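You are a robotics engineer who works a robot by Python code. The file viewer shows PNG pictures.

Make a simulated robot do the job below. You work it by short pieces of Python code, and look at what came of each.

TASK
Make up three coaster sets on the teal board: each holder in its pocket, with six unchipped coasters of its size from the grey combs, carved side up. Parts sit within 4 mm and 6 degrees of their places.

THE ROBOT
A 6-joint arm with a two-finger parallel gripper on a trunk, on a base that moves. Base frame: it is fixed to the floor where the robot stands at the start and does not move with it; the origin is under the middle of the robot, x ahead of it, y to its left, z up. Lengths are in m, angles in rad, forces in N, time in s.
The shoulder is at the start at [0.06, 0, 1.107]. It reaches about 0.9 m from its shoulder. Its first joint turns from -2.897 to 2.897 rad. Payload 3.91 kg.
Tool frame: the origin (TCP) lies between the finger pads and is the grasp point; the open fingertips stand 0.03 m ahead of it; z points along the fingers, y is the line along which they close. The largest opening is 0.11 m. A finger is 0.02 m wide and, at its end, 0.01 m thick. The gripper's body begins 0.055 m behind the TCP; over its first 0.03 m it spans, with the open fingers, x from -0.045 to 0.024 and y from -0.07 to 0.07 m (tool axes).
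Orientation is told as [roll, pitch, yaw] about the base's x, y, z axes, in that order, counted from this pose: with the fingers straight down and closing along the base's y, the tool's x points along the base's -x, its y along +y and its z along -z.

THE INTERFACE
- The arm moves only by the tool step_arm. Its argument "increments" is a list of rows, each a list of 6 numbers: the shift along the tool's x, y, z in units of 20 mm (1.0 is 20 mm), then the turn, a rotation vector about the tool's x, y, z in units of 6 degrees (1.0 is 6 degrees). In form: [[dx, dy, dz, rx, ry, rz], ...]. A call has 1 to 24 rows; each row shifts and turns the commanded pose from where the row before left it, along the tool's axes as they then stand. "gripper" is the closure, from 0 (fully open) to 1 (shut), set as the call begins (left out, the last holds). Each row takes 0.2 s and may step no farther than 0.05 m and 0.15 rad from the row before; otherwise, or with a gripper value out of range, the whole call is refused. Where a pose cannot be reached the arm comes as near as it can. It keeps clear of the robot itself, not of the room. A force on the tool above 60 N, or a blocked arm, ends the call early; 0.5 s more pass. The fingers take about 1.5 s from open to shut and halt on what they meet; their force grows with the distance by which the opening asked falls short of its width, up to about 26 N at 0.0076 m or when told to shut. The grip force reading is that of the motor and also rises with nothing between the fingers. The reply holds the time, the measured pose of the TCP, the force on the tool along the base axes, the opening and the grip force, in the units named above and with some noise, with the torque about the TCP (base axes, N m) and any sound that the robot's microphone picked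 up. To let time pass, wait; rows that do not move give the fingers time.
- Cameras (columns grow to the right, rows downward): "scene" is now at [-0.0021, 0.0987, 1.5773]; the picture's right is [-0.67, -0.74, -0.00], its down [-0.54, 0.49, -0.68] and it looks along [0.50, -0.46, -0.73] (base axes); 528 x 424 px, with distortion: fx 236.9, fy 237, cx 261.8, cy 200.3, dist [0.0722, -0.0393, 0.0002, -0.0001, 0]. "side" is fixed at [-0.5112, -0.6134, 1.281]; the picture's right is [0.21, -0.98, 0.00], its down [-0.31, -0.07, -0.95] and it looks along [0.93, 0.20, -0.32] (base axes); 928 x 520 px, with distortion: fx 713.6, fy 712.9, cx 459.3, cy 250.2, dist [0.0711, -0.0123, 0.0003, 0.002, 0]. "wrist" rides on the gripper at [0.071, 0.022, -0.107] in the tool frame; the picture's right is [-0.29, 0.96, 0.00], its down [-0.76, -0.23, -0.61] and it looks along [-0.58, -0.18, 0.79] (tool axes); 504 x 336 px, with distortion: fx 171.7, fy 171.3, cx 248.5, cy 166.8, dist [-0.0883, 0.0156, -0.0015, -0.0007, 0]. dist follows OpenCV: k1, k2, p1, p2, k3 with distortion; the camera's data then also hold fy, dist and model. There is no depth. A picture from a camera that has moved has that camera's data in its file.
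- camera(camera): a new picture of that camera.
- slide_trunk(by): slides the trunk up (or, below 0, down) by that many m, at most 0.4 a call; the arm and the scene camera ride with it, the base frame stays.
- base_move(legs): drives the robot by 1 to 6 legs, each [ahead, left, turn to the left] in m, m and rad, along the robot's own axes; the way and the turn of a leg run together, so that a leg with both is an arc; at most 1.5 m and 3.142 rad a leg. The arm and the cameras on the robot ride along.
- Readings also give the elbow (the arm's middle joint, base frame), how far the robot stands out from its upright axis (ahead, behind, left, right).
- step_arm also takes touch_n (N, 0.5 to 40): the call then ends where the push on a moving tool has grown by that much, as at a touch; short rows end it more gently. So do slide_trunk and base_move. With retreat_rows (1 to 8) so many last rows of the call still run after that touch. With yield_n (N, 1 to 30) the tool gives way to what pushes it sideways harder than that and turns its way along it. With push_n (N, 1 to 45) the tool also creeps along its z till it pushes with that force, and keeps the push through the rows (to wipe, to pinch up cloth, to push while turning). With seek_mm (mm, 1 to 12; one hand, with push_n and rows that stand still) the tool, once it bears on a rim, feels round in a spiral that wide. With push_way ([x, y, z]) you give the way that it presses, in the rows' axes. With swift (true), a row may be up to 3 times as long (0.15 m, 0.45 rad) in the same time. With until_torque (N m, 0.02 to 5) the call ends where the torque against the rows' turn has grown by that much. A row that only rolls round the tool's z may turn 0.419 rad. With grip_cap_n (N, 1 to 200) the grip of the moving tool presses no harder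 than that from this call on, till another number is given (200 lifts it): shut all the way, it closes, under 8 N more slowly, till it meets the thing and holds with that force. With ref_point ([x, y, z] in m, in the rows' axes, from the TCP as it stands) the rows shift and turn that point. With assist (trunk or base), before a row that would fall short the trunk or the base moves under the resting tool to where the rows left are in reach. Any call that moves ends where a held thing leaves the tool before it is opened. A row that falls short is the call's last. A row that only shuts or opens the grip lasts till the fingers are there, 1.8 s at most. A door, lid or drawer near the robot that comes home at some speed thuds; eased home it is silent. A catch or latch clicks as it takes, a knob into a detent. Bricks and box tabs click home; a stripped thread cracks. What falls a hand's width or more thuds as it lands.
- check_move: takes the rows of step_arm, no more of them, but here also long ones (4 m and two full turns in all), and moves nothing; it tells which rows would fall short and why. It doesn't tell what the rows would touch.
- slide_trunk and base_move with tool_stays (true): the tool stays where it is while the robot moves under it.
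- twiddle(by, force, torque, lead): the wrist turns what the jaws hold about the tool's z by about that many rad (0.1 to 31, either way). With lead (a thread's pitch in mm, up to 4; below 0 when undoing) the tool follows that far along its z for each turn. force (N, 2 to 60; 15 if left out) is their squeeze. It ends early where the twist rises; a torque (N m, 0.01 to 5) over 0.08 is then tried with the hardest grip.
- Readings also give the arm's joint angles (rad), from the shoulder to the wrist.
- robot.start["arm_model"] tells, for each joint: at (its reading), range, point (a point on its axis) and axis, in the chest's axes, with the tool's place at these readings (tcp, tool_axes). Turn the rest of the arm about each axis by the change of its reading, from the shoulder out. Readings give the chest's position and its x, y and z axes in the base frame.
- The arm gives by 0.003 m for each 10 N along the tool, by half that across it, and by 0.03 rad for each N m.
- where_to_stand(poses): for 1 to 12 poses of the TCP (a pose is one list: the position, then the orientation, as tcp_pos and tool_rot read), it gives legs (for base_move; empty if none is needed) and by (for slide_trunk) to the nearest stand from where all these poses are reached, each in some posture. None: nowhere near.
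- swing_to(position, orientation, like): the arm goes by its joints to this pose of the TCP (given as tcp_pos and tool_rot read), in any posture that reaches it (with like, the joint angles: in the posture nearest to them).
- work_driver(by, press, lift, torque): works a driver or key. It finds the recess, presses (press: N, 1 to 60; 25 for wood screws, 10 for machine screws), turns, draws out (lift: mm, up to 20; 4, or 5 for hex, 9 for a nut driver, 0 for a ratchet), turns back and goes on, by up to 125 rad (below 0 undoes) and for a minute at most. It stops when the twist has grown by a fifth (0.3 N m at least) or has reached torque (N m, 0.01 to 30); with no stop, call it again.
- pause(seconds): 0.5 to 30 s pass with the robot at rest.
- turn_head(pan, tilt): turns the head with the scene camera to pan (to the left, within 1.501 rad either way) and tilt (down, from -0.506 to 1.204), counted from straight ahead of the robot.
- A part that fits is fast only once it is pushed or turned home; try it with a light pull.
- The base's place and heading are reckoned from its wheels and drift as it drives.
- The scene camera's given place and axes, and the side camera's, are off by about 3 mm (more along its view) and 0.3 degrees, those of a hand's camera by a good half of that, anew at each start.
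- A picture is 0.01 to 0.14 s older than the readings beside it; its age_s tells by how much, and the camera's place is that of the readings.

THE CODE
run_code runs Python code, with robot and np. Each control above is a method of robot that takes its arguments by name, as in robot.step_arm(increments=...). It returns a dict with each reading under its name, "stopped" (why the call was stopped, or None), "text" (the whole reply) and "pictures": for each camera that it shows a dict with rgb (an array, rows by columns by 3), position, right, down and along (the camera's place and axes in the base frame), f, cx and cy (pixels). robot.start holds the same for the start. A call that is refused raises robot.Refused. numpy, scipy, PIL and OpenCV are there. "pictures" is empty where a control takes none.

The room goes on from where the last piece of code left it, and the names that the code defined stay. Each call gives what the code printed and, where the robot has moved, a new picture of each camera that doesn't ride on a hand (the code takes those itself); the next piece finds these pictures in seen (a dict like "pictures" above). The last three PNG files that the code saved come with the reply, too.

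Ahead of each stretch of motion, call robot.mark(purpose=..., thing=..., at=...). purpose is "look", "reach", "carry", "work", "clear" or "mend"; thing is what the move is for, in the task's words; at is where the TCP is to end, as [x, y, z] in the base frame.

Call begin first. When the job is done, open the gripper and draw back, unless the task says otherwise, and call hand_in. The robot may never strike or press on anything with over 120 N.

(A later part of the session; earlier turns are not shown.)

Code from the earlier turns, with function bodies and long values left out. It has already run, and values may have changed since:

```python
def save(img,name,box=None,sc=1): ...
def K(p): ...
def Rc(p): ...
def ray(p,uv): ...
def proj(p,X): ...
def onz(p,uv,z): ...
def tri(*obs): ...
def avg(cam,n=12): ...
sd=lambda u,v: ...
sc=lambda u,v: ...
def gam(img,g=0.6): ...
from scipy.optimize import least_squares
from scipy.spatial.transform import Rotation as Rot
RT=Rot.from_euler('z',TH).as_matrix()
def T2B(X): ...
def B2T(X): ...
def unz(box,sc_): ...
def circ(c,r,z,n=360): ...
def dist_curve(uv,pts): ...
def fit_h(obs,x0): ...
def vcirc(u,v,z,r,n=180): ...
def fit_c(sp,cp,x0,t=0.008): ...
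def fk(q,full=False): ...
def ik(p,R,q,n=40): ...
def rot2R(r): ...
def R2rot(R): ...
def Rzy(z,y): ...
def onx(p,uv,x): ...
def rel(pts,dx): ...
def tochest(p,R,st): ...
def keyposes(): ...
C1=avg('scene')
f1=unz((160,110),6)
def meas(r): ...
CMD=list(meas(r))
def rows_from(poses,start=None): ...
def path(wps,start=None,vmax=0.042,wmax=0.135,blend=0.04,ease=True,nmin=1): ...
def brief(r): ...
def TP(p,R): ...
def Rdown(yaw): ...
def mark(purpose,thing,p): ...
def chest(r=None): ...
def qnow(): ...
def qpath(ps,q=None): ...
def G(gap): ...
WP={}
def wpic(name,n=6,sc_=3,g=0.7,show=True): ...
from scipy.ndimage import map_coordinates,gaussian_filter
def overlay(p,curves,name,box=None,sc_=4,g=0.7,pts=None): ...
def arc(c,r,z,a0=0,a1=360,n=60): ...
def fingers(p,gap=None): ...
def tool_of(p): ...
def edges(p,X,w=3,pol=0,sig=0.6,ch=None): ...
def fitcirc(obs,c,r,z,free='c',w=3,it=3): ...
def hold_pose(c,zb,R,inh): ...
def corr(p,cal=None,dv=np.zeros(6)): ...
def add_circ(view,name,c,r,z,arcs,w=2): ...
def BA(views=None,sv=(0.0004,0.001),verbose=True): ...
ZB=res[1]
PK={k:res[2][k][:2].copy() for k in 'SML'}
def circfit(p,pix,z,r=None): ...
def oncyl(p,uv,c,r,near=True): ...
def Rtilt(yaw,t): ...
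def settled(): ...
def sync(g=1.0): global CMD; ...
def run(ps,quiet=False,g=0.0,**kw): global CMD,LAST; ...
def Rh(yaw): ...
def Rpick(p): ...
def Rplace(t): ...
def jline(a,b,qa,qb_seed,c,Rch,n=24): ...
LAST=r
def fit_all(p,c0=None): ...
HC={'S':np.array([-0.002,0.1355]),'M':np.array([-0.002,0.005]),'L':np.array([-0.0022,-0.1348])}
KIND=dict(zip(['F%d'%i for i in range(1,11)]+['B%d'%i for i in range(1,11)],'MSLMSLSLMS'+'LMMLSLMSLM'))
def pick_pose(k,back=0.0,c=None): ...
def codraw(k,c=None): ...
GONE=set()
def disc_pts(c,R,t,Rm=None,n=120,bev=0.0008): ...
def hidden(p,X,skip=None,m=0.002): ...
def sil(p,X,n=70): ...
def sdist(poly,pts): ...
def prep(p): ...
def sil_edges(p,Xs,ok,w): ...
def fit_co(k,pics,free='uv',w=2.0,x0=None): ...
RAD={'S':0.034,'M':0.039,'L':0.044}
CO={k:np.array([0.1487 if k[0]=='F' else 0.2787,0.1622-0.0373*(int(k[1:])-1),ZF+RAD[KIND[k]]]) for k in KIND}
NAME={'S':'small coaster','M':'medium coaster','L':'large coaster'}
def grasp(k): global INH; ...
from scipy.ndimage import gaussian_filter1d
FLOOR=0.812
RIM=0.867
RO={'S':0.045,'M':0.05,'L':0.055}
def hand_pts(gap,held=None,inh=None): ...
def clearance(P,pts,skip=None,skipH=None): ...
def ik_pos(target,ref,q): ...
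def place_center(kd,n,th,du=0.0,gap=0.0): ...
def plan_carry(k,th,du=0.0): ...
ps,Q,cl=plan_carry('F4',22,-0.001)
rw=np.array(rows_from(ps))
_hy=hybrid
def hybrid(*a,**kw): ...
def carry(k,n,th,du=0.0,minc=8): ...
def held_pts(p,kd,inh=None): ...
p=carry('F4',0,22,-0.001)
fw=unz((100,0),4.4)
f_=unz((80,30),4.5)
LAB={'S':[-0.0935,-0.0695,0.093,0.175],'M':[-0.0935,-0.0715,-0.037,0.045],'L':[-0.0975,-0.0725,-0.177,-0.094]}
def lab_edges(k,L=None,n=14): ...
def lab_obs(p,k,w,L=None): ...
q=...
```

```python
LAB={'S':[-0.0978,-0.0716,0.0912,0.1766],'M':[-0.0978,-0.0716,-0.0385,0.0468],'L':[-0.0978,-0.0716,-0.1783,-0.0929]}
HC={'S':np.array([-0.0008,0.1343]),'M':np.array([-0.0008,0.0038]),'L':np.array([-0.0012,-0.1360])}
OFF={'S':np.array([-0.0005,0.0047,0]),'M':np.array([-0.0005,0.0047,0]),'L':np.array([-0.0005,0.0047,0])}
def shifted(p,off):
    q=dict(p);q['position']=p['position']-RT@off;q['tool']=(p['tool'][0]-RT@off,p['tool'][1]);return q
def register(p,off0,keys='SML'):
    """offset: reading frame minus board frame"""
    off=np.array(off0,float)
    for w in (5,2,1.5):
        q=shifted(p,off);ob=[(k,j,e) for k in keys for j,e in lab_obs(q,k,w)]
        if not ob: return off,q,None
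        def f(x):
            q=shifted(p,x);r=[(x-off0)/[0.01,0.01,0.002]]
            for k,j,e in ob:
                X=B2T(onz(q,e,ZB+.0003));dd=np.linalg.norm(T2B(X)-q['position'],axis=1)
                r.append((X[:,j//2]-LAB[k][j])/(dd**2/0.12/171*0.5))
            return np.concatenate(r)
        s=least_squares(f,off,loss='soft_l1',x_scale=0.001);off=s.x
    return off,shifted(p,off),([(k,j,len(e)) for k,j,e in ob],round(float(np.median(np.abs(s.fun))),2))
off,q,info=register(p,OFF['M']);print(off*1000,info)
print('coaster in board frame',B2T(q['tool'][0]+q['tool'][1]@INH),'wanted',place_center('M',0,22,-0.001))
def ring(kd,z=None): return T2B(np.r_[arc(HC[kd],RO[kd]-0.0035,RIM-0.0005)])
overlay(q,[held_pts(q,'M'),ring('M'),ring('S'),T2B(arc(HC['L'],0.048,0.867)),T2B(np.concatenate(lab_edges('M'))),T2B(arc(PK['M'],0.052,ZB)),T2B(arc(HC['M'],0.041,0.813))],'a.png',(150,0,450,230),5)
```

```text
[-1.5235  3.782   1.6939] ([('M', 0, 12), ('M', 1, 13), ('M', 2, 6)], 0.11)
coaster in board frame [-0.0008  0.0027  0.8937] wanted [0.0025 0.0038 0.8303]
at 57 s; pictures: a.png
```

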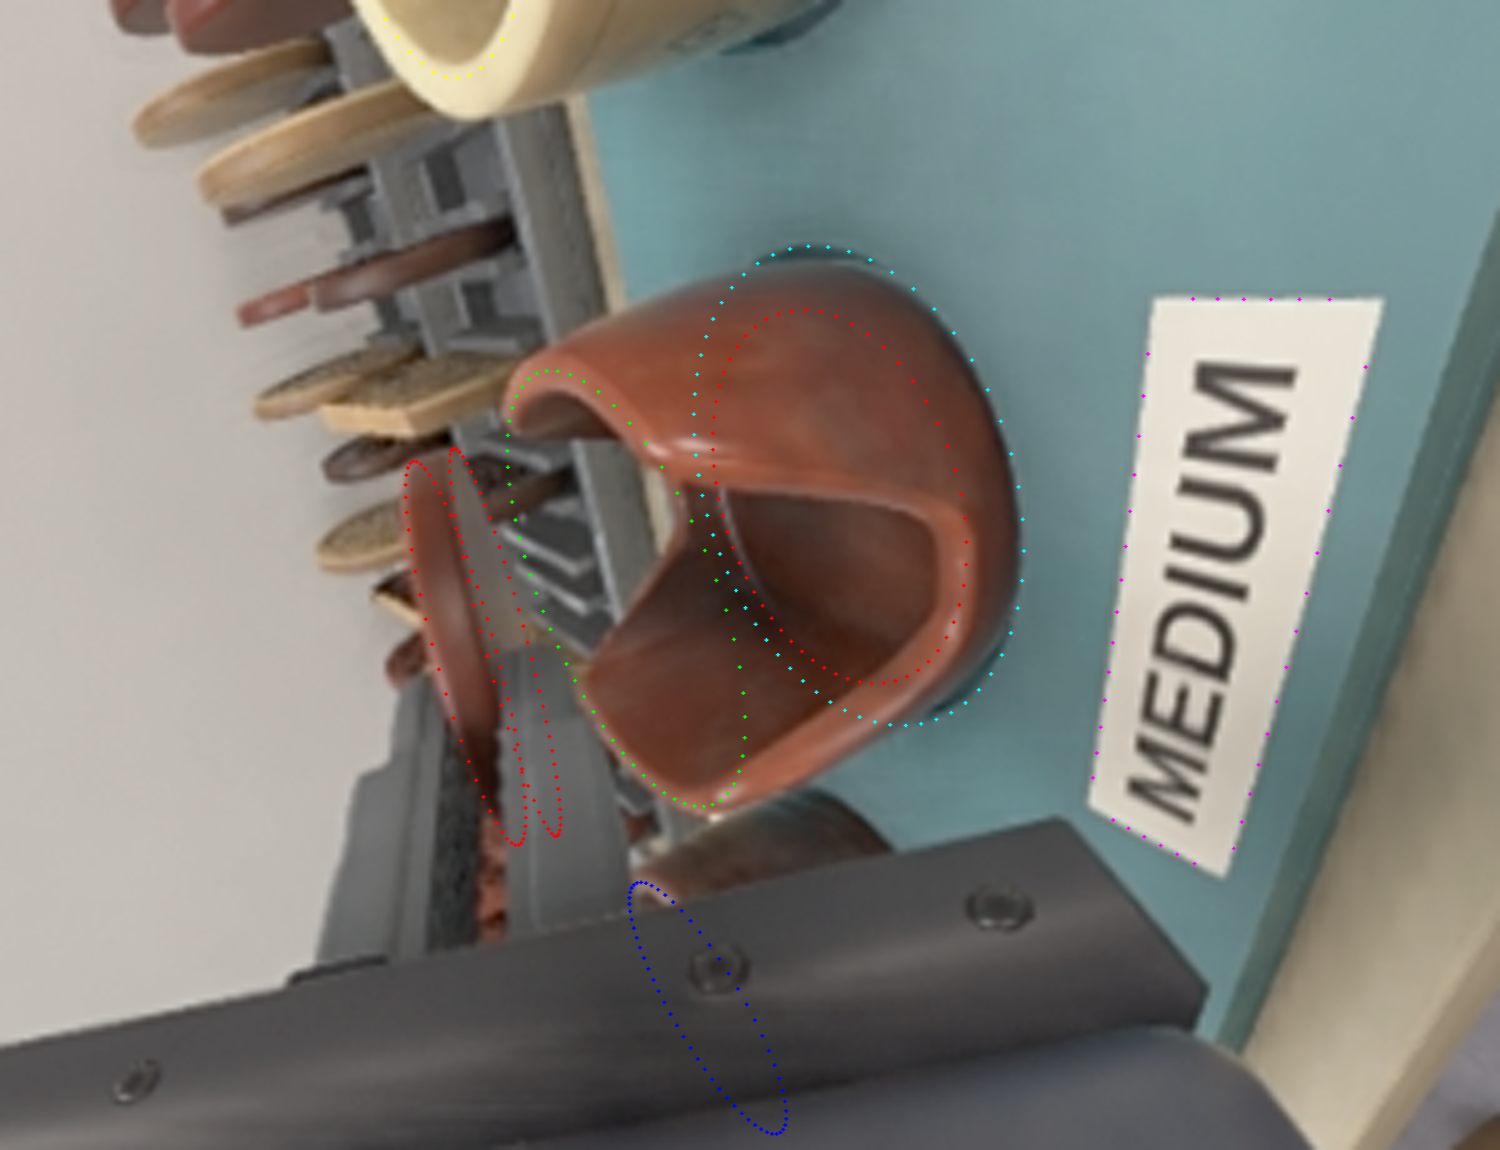

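```python
def sync_to(p,g):
    global CMD
    pt,R=p['tool'];w=Rot.from_matrix(R@CMD[1].T).as_rotvec()
    CMD=[CMD[0]+g*(pt-CMD[0]),Rot.from_rotvec(g*w).as_matrix()@CMD[1]]
sync_to(p,0.7)
OFF={k:off.copy() for k in 'SML'}
def lower(kd,n,th,du,off,gap=0.001,touch=3):
    R=RT@Rplace(th);c=place_center(kd,n,th,du,gap)+off;tg=T2B(c)-R@INH
    dz=CMD[0][2]-tg[2];a=tg+[0,0,dz-0.008]
    zs=list(np.linspace(dz-0.008,0.006,max(2,int(np.ceil((dz-0.014)/0.005))+1)))+[0.003,0.0]
    ps=[(tg+[0,0,z],R) for z in zs]
    return run(ps,touch_n=touch)
r=lower('M',0,22,-0.001,off,gap=-0.002)
p=corr(wpic('F4d',n=4,show=False));off2,q,info=register(p,off);print(off2*1000,info)
print('coaster in board frame',B2T(q['tool'][0]+q['tool'][1]@INH),'wanted',place_center('M',0,22,-0.001))
overlay(q,[held_pts(q,'M'),ring('M'),T2B(np.concatenate(lab_edges('M')))],'a.png',(150,20,450,250),5)
```

```text
t 60.1 T [-0.0475  0.0061  0.8509] err [ 0.3 -0.7  1.2] [ 0.18 -0.57  0.12] F [-0.1, 0.2, 1.5] gap 0.0079 25.7 q [ 0.39  0.96  2.18 -0.51 -1.2  -1.57]
[-1.431   3.352   2.7052] ([('M', 0, 5), ('M', 1, 9), ('M', 2, 6)], 0.33)
coaster in board frame [0.0024 0.0036 0.8285] wanted [0.0025 0.0038 0.8303]
at 60 s; pictures: scene, side, a.png
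```

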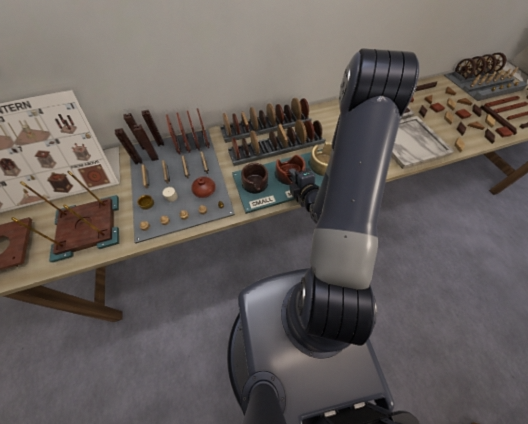

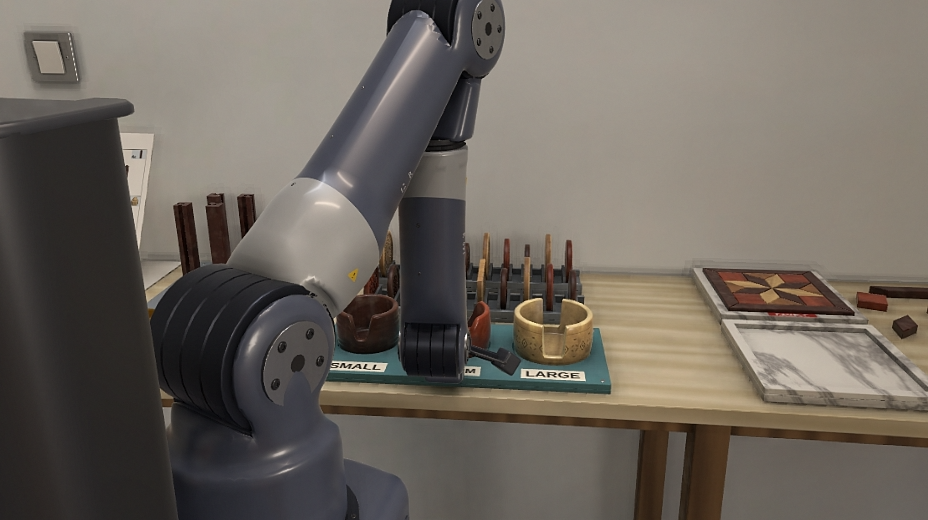

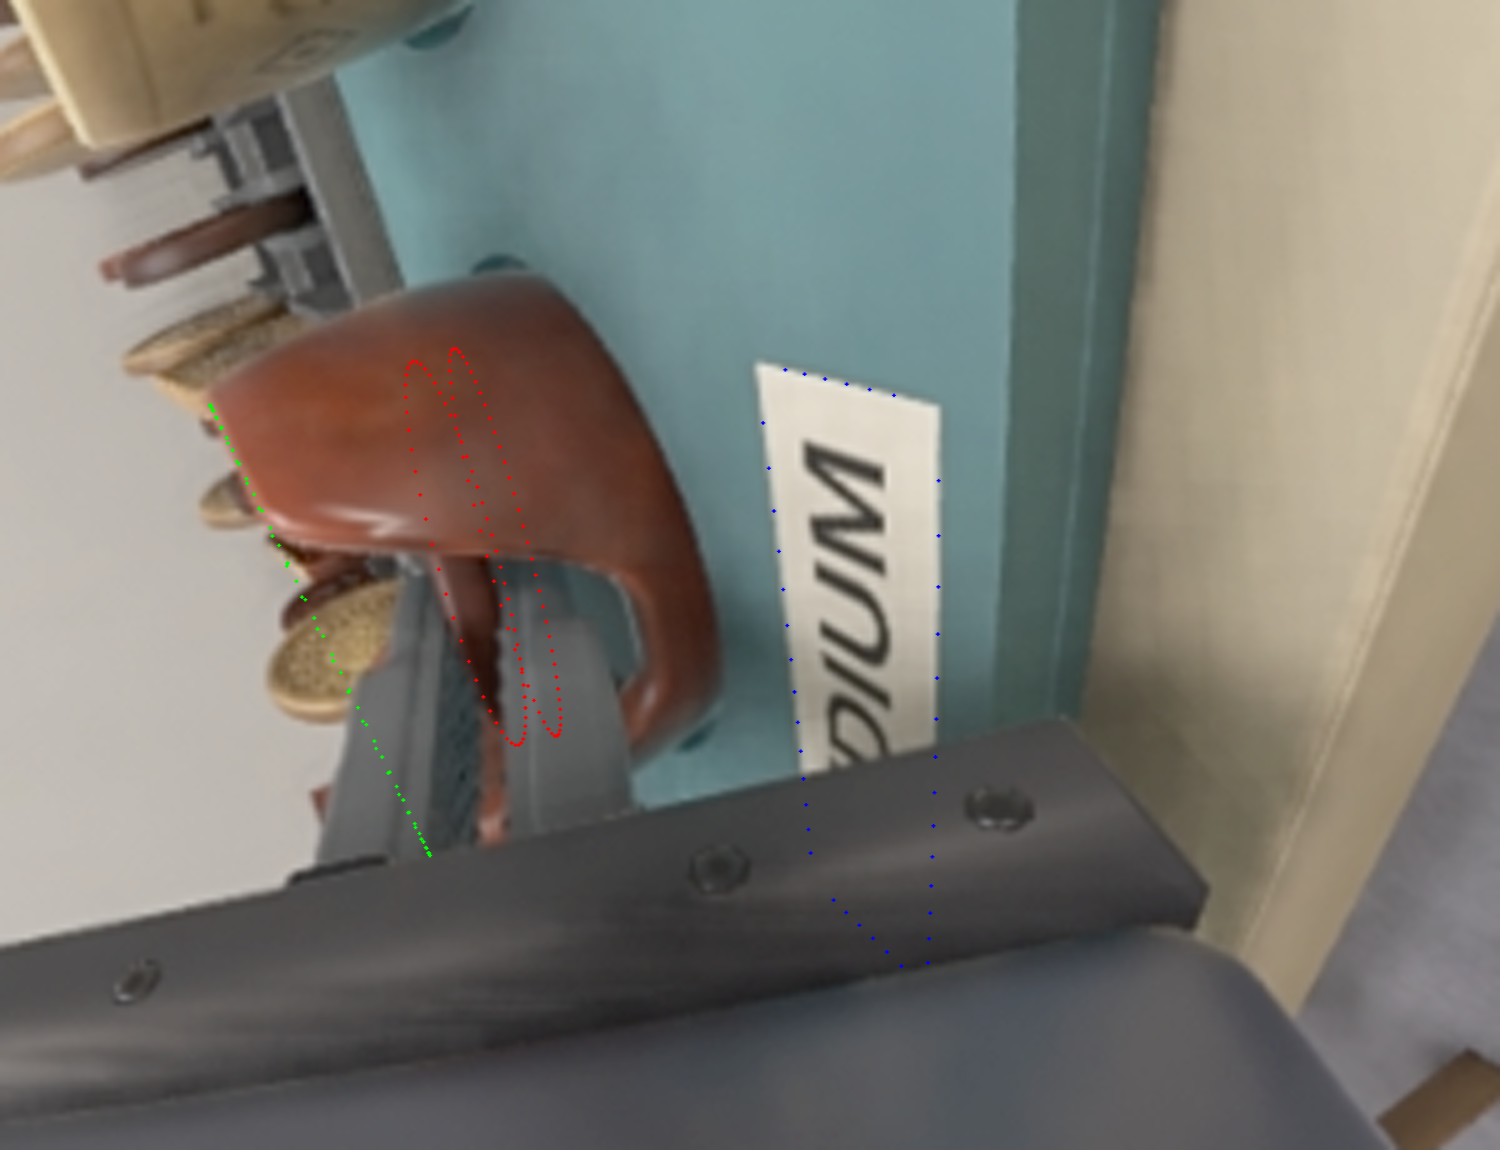

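```python
TIP=np.array([0,0,0.03])
def plan_next(k,kd,back=0.046):
    t0=B2T(CMD[0]+CMD[1]@TIP);g=pick_pose(k,0.038);t4=B2T(g[0]+g[1]@TIP);zdir=RT.T@g[1][:,2]
    t1=t0+[-back,0,0];t2=np.r_[t1[0]+0.002,t0[1],max(t0[2]+0.04,0.905)];t3=t4-zdir*0.025
    t3[2]=max(t3[2],0.922)
    tm=(t2+t3)/2;tm[2]=0.932
    way=[(0,t0),(0.16,t1),(0.32,t2),(0.62,tm),(0.9,t3),(1,t4)]
    ps,Q=hybrid([(s,T2B(x)) for s,x in way],TIP,CMD[1],g[1],qnow(),[0.2,0.9,1.0,0.1,0.6,-0.2],0.2,0.95,sig=0.025,first=0.5)
    pts=hand_pts(0.016);cl=[clearance(P,pts) for P in ps]
    return ps,Q,cl
ps,Q,cl=plan_next('F1','M')
for P,q_,c_ in zip(ps,Q,cl):print(B2T(P[0]+P[1]@TIP),np.round(q_,2),c_)
print(robot.check_move(increments=rows_from(ps))['text'])
```

```text
[-0.0394  0.0068  0.8385] [ 0.42  0.97  2.23 -0.53 -1.24 -1.6 ] ('hM', 0)
[-0.0653  0.0068  0.856 ] [ 0.48  0.9   2.32 -0.58 -1.24 -1.61] ('hM', 10)
[-0.0641  0.0071  0.8914] [ 0.43  0.69  2.35 -0.53 -1.04 -1.42] ('hM', 23)
[-0.0489  0.02    0.9095] [ 0.33  0.55  2.33 -0.47 -0.84 -1.23] ('hM', 27)
[-0.0273  0.0388  0.9161] [ 0.22  0.49  2.27 -0.42 -0.65 -1.06] ('hM', 32)
[-0.008   0.0556  0.9219] [ 0.13  0.46  2.2  -0.37 -0.49 -0.91] ('hM', 38)
[0.0096 0.0709 0.9272] [ 0.06  0.44  2.13 -0.33 -0.35 -0.77] ('hS', 47)
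[0.0261 0.0852 0.9308] [-0.    0.44  2.05 -0.29 -0.21 -0.65] ('hS', 49)
[0.042  0.0991 0.9301] [-0.05  0.46  1.97 -0.25 -0.09 -0.53] ('hS', 49)
[0.0575 0.1125 0.9284] [-0.09  0.49  1.89 -0.22  0.03 -0.42] ('hS', 49)
[0.0724 0.1255 0.9267] [-0.13  0.52  1.8  -0.18  0.15 -0.31] ('lantern', 47)
[0.087  0.1382 0.9251] [-0.16  0.56  1.7  -0.15  0.26 -0.21] ('lantern', 38)
[0.1011 0.1505 0.9234] [-0.18  0.6   1.61 -0.12  0.37 -0.1 ] ('lantern', 29)
[0.1125 0.1595 0.92  ] [-0.19  0.64  1.52 -0.09  0.48 -0.01] ('lantern', 29)
[0.119  0.1621 0.9117] [-0.19  0.69  1.44 -0.06  0.57  0.08] ('lantern', 28)
[0.1247 0.1622 0.8991] [-0.19  0.73  1.41 -0.05  0.58  0.11] ('lantern', 17)
every row is in reach
at 60 s; pictures: scene, side
```

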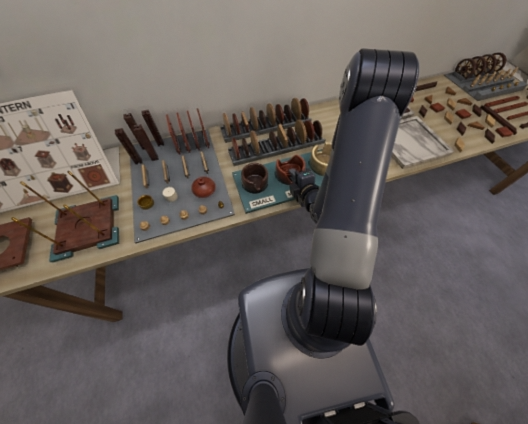

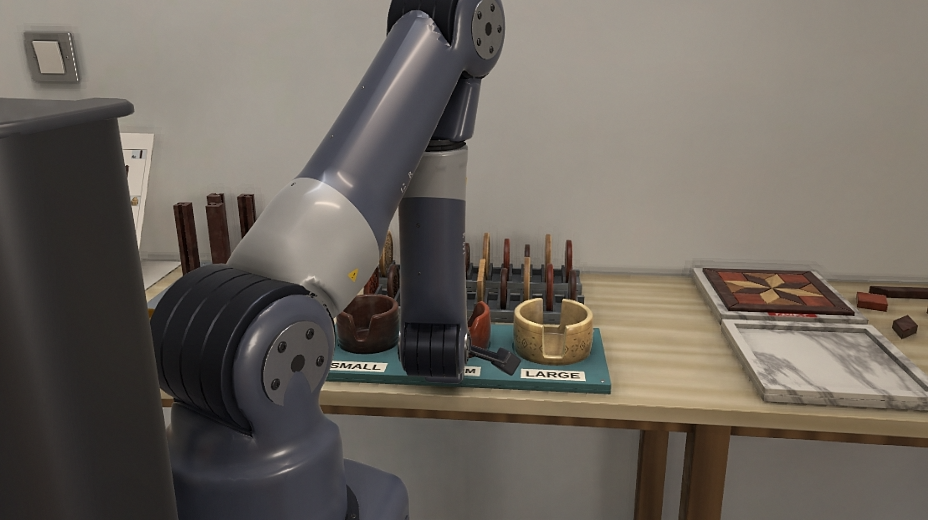

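```python
print('lantern panel foot',B2T(onz(C1,[f1(320,512),f1(317,690)],0.805)),'top',B2T(onz(C1,f1(255,290),0.90)))
def release(kd,back=0.042,gap=0.016,up=0.0):
    mark('clear',NAME[kd],CMD[0]+RT@np.array([-back,0,0]))
    run([(CMD[0]+[0,0,up],CMD[1])],gripper=G(gap))
    p0,R=CMD
    return run([(p0+RT@np.array([-b*back,0,0]),R) for b in (0.3,0.75,1.0)])
r=release('M')
p=corr(wpic('F4e',n=4,show=False));off2,q,info=register(p,off);print(off2*1000,info)
def stack_pts(kd,n,d=(0,0)): return T2B(np.r_[arc(HC[kd]+d,RAD[kd],FLOOR+0.008*n,n=90),arc(HC[kd]+d,RAD[kd],FLOOR+0.008*(n+1),n=90)])
overlay(q,[stack_pts('M',0),ring('M')],'a.png',(150,20,400,220),6)
save(gam(q['rgb'],0.55),'b.png',(150,20,400,220),6)
```

```text
lantern panel foot [[0.2264 0.254  0.805 ]
 [0.1018 0.2827 0.805 ]] top [0.3346 0.2543 0.9   ]
t 60.9 T [-0.0466  0.0066  0.8502] err [ 1.2 -0.2  0.5] [0.2  0.05 0.07] F [-0.3, -0.2, -0.8] gap 0.0158 0.4 q [ 0.38  0.96  2.18 -0.51 -1.19 -1.57]
  >> ['mean force: [-0.32, -0.19, 0.22]']
t 62.5 T [-0.0892  0.0056  0.8498] err [ 0.7 -1.2  0.1] [ 0.24  0.08 -0.  ] F [0.4, 0.3, -0.2] gap 0.0158 0.1 q [ 0.48  0.98  2.28 -0.58 -1.29 -1.64]
[-2.3404  2.4585  2.0938] ([('M', 0, 11), ('M', 1, 14), ('M', 2, 6)], 0.21)
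at 63 s; pictures: scene, side, a.png, b.png
```

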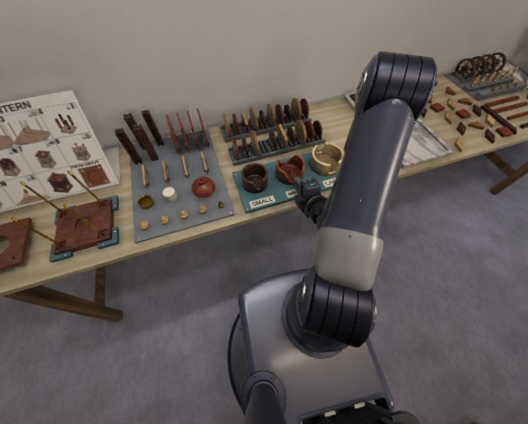

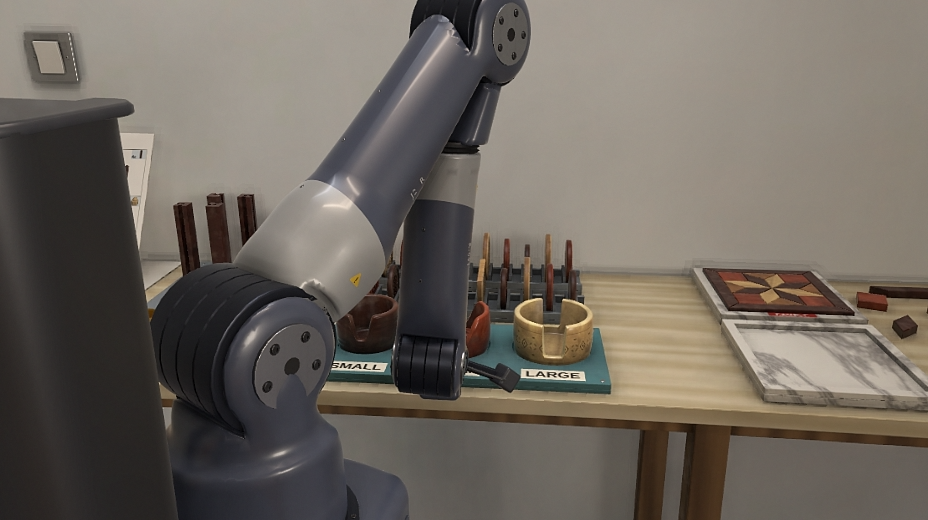

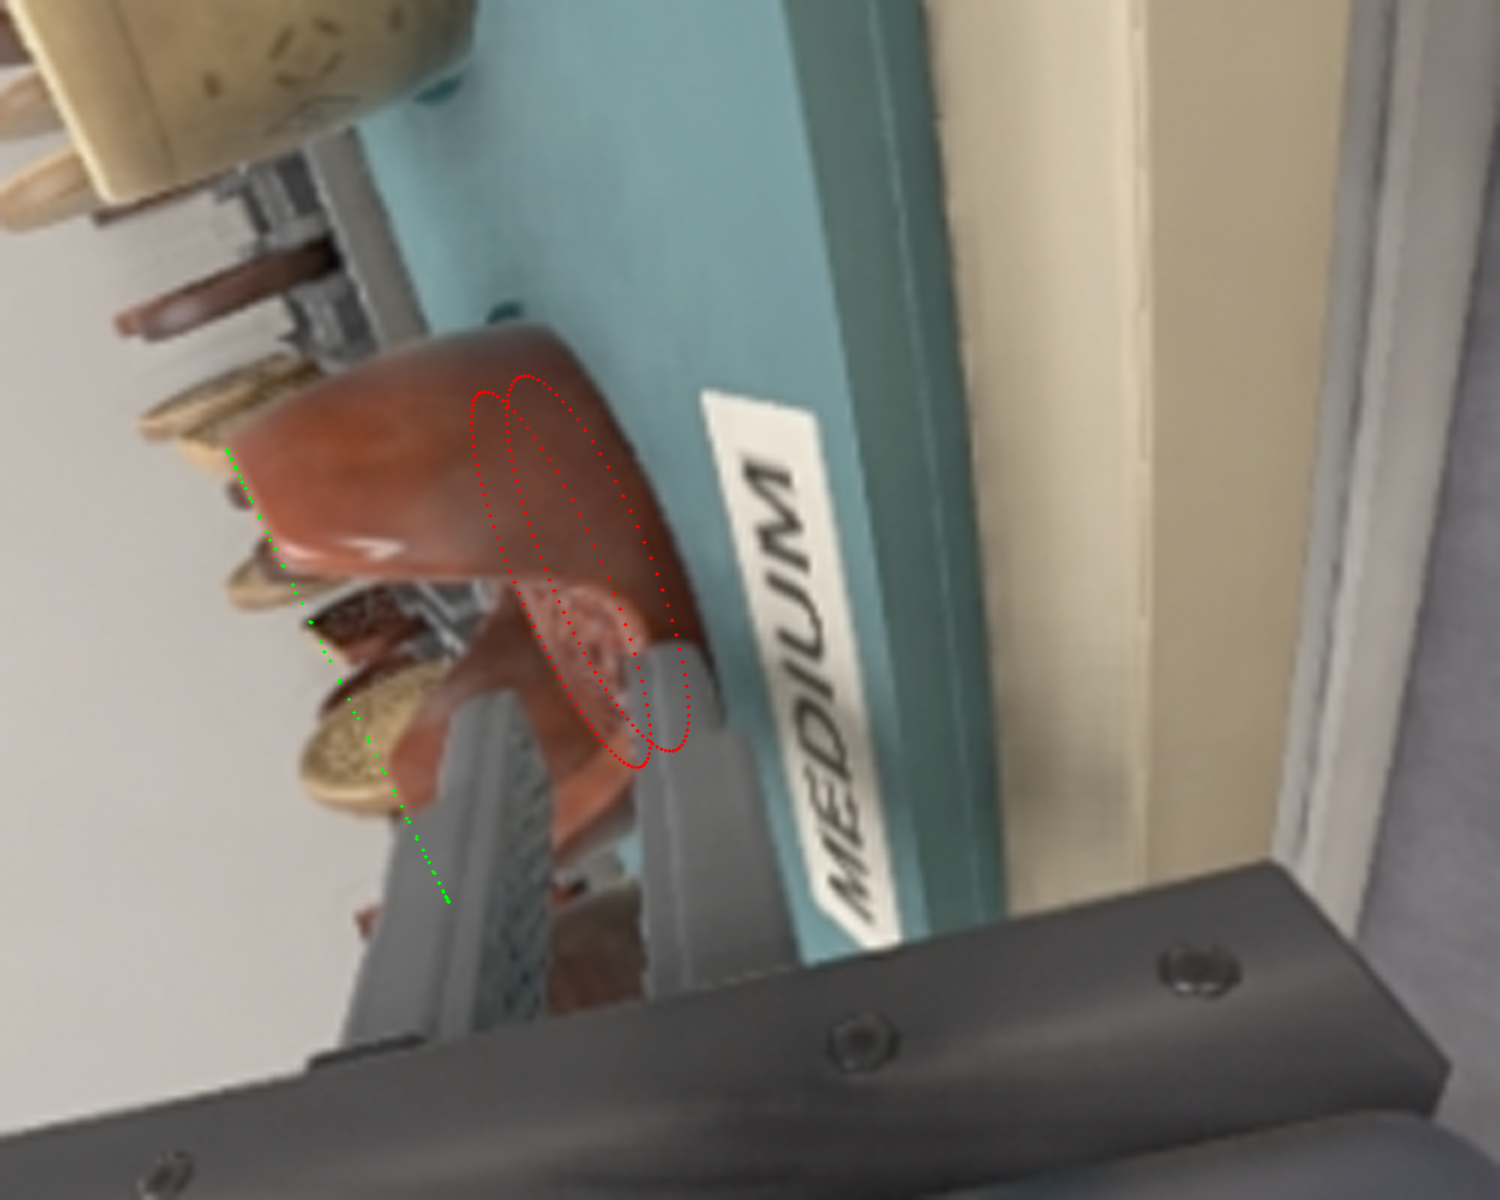

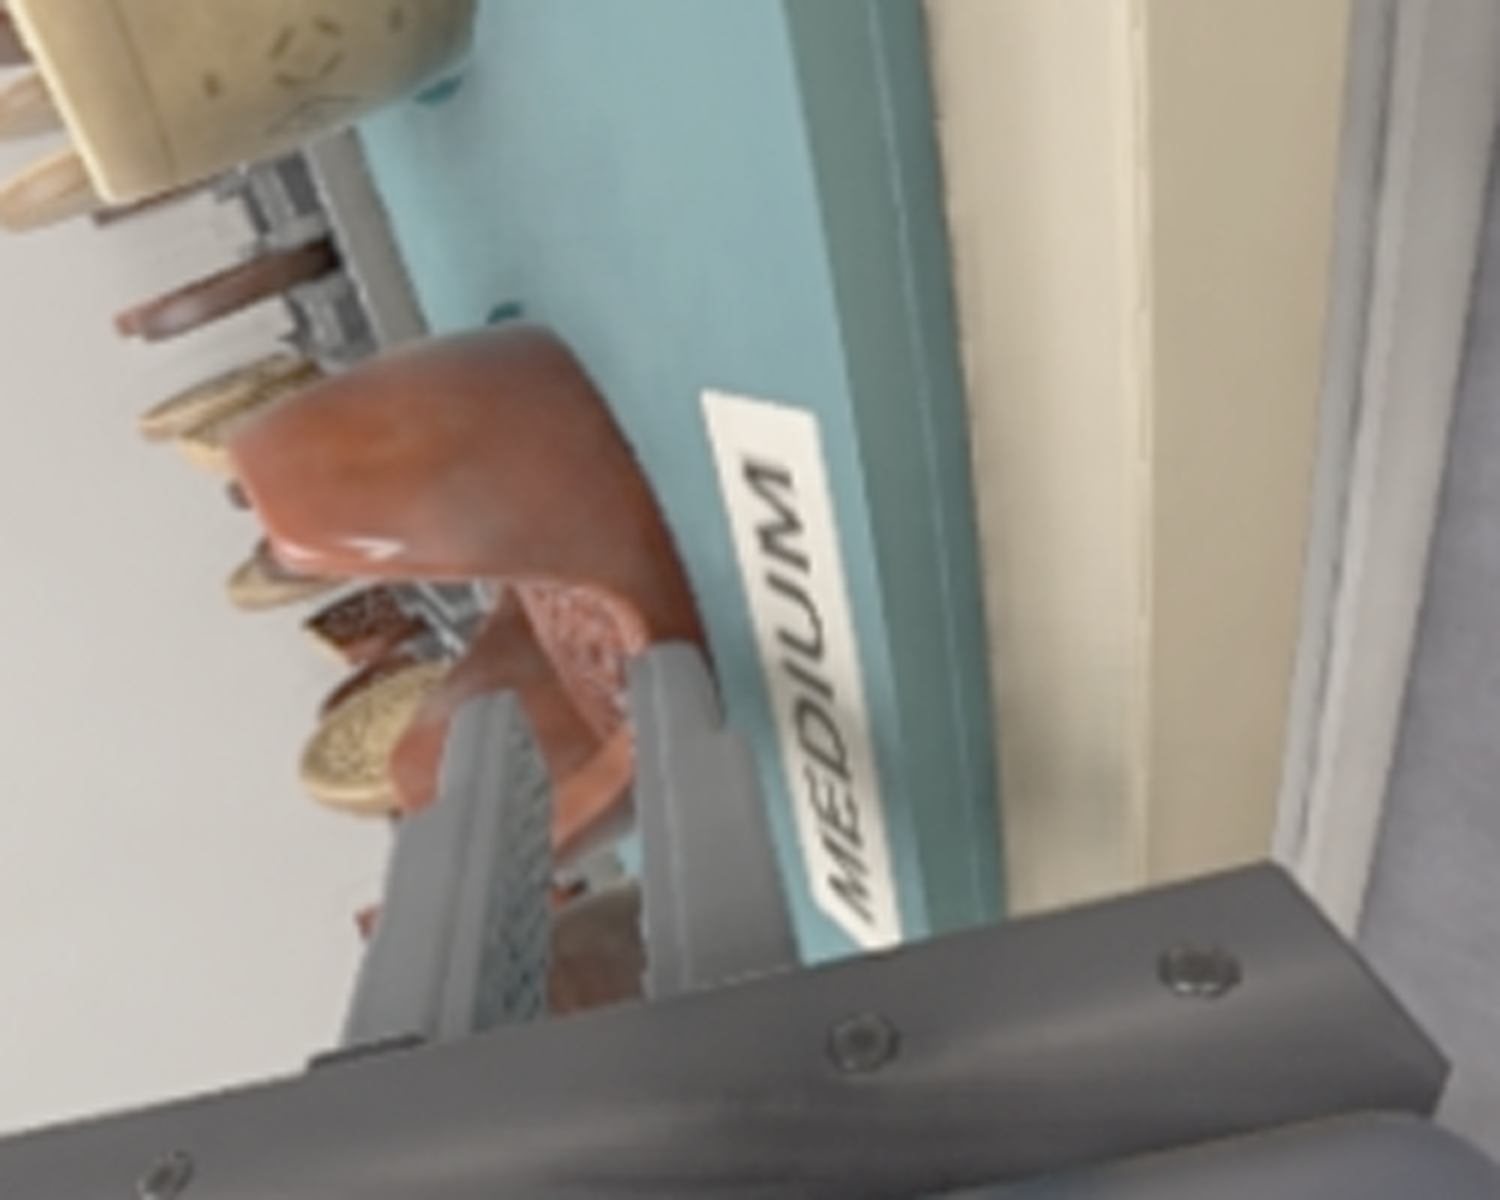

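```python
import inspect
def clearance(P,pts,skip=None,skipH=None):
    X=B2T(pts@P[1].T+P[0]);out={}
    def box(lo,hi): return np.linalg.norm(np.maximum(0,np.maximum(np.array(lo)-X,X-np.array(hi))),axis=1).min()
    out['table']=box((-0.127,-2,0.7),(0.4,2,0.799));out['board']=box((-0.105,-0.21,0.7),(0.07,0.2,0.8113));out['lantern']=min(box((0.2,0.245,0.7),(0.35,0.7,0.95)),box((-0.1,0.25,0.7),(0.2,0.7,0.87)));out['wall']=box((0.343,-2,0),(1,2,2))
    for k,c in CO.items():
        if k==skip or k in GONE: continue
        out[k]=np.hypot(np.maximum(0,np.hypot(X[:,0]-c[0],X[:,2]-c[2])-RAD[KIND[k]]),np.maximum(0,np.abs(X[:,1]-c[1])-0.004)).min()
    for k,c in HC.items():
        if k==skipH: continue
        out['h'+k]=np.hypot(np.maximum(0,np.hypot(*(X[:,:2]-c).T)-RO[k]),np.maximum(0,X[:,2]-RIM)).min()
    k=min(out,key=out.get);return k,round(float(out[k])*1000)
def plan_next(k):
    t0=B2T(CMD[0]+CMD[1]@TIP);g=pick_pose(k,0.038);t4=B2T(g[0]+g[1]@TIP);zdir=RT.T@g[1][:,2]
    t2=np.r_[t0[0]-0.002,t0[1],max(t0[2]+0.035,0.905)];t3=t4-zdir*0.025;t3[2]=max(t3[2],0.922)
    tm=(t2+t3)/2;tm[2]=0.932 if k[0]=='F' else 0.94
    way=[(0,t0),(0.17,t2),(0.55,tm),(0.89,t3),(1,t4)]
    ps,Q=hybrid([(s,T2B(x)) for s,x in way],TIP,CMD[1],g[1],qnow(),[0.2,0.9,1.0,0.1,0.6,-0.2],0.07,0.95,sig=0.03,first=0.6)
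    pts=hand_pts(0.022);cl=[clearance(P,pts) for P in ps]
    return ps,Q,cl
def goto(k):
    ps,Q,cl=plan_next(k);print(len(ps),'rows, clearance',cl[0],min(cl[1:],key=lambda x:x[1]),'planned q',np.round(Q[-1],2))
    assert min(c[1] for c in cl[1:])>=8,cl
    txt=robot.check_move(increments=rows_from(ps))['text'];assert txt.startswith('every row'),txt
    mark('reach',NAME[KIND[k]],pick_pose(k)[0])
    r=run(ps,gripper=G(0.024))
    p=corr(wpic(k+'a',n=4,show=False))
    x=fit_co(k,[p],'uv',w=2.2);print(k,'fit',x,'shift mm',np.round((x[0][:3]-CO[k])*1000,1))
    overlay(p,[codraw(k,x[0][:3])],'a.png',(180,65,320,195),7)
    save(gam(avg('side',3)['rgb'],0.55),'b.png',(330,280,600,375),5.5)
    return p,x[0][:3]
THK=0.008
p,cf=goto('F1')
```

```text
15 rows, clearance ('hM', 10) ('F1', 22) planned q [-0.19  0.73  1.41 -0.05  0.58  0.11]
t 66.5 T [0.113  0.1609 0.9278] err [ 0.5 -1.3  1.3] [-0.02  0.22  0.11] F [-0.3, -0.3, 0.5] gap 0.0235 0.0 q [-0.19  0.73  1.41 -0.05  0.59  0.1 ]
F1 fit (array([0.1484, 0.1614, 0.8452, 0.039 , 0.008 ]), 0.2, 29) shift mm [-0.3 -0.8  0. ]
at 67 s; pictures: scene, side, a.png, b.png
```

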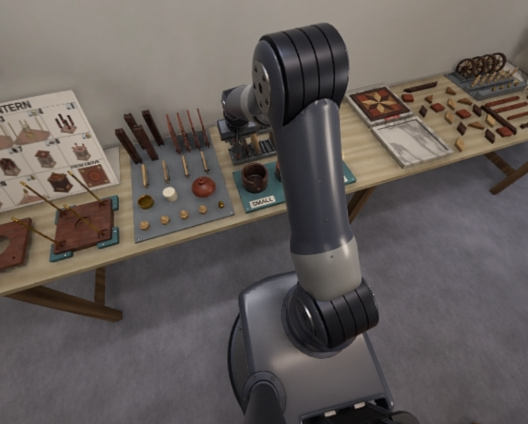

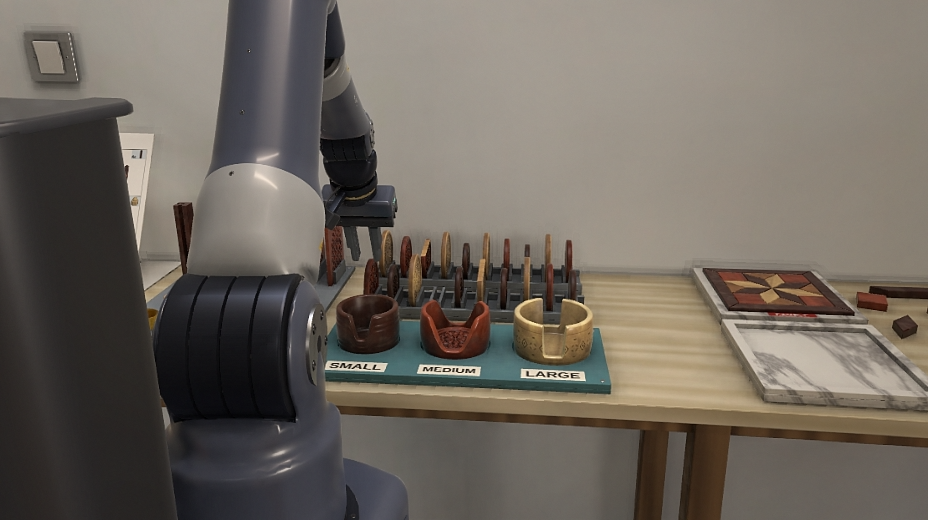

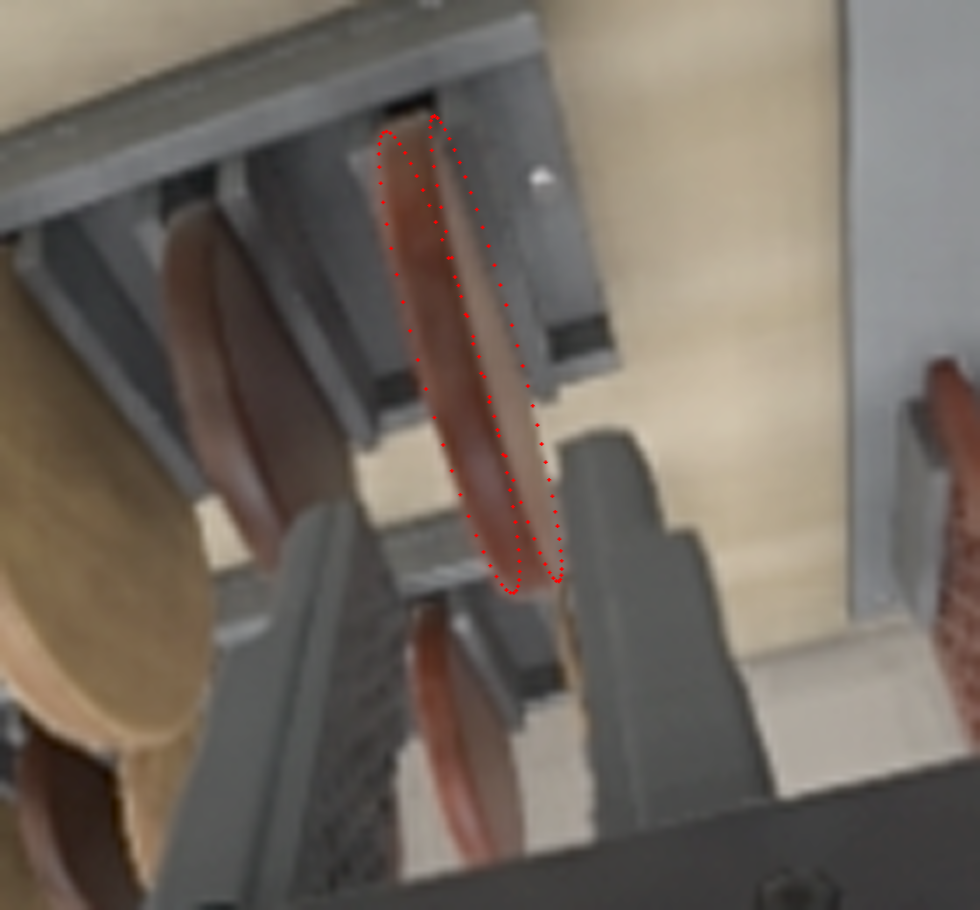

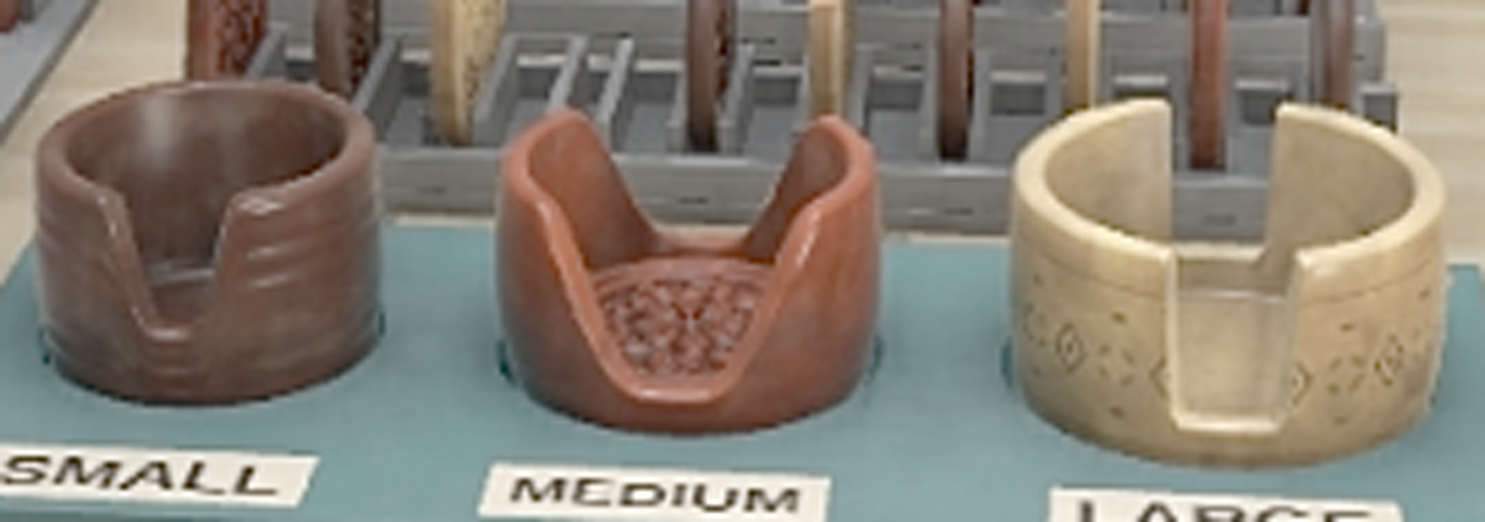

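```python
def plan_carry(k,th,du=0.0):
    kd=KIND[k];c0=B2T(CMD[0]+CMD[1]@INH);cp=place_center(kd,0,th,du)+OFF[kd];cp[2]+=RIM+0.008-FLOOR
    top=0.894+RAD[kd]+0.014
    c2=np.r_[c0[0]-0.012,c0[1],top];c3=np.r_[cp[0]+0.015,cp[1]+0.1*(c0[1]-cp[1]),max(cp[2]+0.035,0.94)]
    way=[(0,c0),(0.07,c0+[0,0,0.035]),(0.2,c2),(0.5,(c2*0.55+c3*0.45)*[1,1,0]+[0,0,top+0.006]),(0.86,c3),(1,cp)]
    ps,Q=hybrid([(s,T2B(x)) for s,x in way],INH,CMD[1],RT@Rplace(th),qnow(),[0.4,0.8,2.1,-0.4,-1.1,-1.5],0.16,0.97)
    pts=hand_pts(0.008,kd,INH);cl=[clearance(P,pts,k) for P in ps]
    return ps,Q,cl
def fit_inhand(p,kd):
    pt,R=p['tool'];x=INH.copy()
    for it in range(2):
        Xs,_=sil(p,disc_pts(pt+R@x,RAD[kd],0.008,R),90);ok=~hidden(p,Xs,m=0.001);e=sil_edges(p,Xs,ok,1.6)
        def f(y): return np.r_[sdist(sil(p,disc_pts(pt+R@y,RAD[kd],0.008,R))[1],e),(y-INH)/[0.004,0.002,0.001]*0.5]
        s=least_squares(f,x,loss='soft_l1',f_scale=0.3,x_scale=0.001);x=s.x
    return x,len(e)
OFF={k:np.array([-0.0018,0.0032,0.002]) for k in 'SML'}
def take(k,cf,n,th,du):
    global q,off
    kd=KIND[k];sync_to(corr(WP[k+'a']),0.4)
    CO[k]=np.array(cf);grasp(k)
    assert 0.006<LAST['finger_gap']<0.0095,LAST['finger_gap']
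    p=carry(k,n,th,du,minc=7)
    off,q,info=register(p,OFF[kd],kd);print('off',off*1000,info)
    x,ne=fit_inhand(p,kd);print('in-hand change mm',np.round((x-INH)*1000,1),ne)
    print('coaster vs wanted mm',np.round((B2T(q['tool'][0]+q['tool'][1]@INH)-place_center(kd,n,th,du))*1000,1))
    cur=[held_pts(q,kd),ring(kd),T2B(np.concatenate(lab_edges(kd)))]
    if n: cur.append(T2B(arc(HC[kd],RAD[kd],FLOOR+0.008*n,n=70)))
    overlay(q,cur,'a.png',(200,30,430,200),6,g=0.6)
    return p
p=take('F1',cf,1,19,-0.001)
```

```text
t 67.7 T [0.1291 0.1614 0.8917] err [ 1.5 -0.  -0.1] [0.07 0.17 0.1 ] F [0.0, 1.0, 0.0] gap 0.0235 0.1 q [-0.19  0.82  1.36 -0.05  0.54  0.1 ]
t 68.5 T [0.1287 0.1614 0.8918] err [ 1.1 -0.  -0. ] [0.03 0.24 0.1 ] F [-0.4, 0.9, 0.1] gap 0.0077 26.2 q [-0.19  0.82  1.36 -0.05  0.54  0.1 ]
  >> ['mean force: [0.12, 0.28, 0.13]']
in hand [-0.0009  0.0005  0.0511]
17 rows, clearance ('F2', 25) ('hM', 10) planned q [ 0.4   0.76  2.24 -0.55 -1.12 -1.49]
t 73.0 T [-0.0465  0.0059  0.9098] err [ 2.  -0.1 -0.3] [ 0.08 -0.   -0.27] F [0.5, -1.0, -0.8] gap 0.0077 26.0 q [ 0.39  0.76  2.24 -0.54 -1.11 -1.49]
off [-0.3953  3.9491  2.0503] ([('M', 0, 11), ('M', 1, 11), ('M', 2, 6)], 0.12)
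in-hand change mm [ 1.6  0.1 -0.4] 35
coaster vs wanted mm [-0.7 -0.3 54.4]
at 73 s; pictures: scene, side, a.png
```

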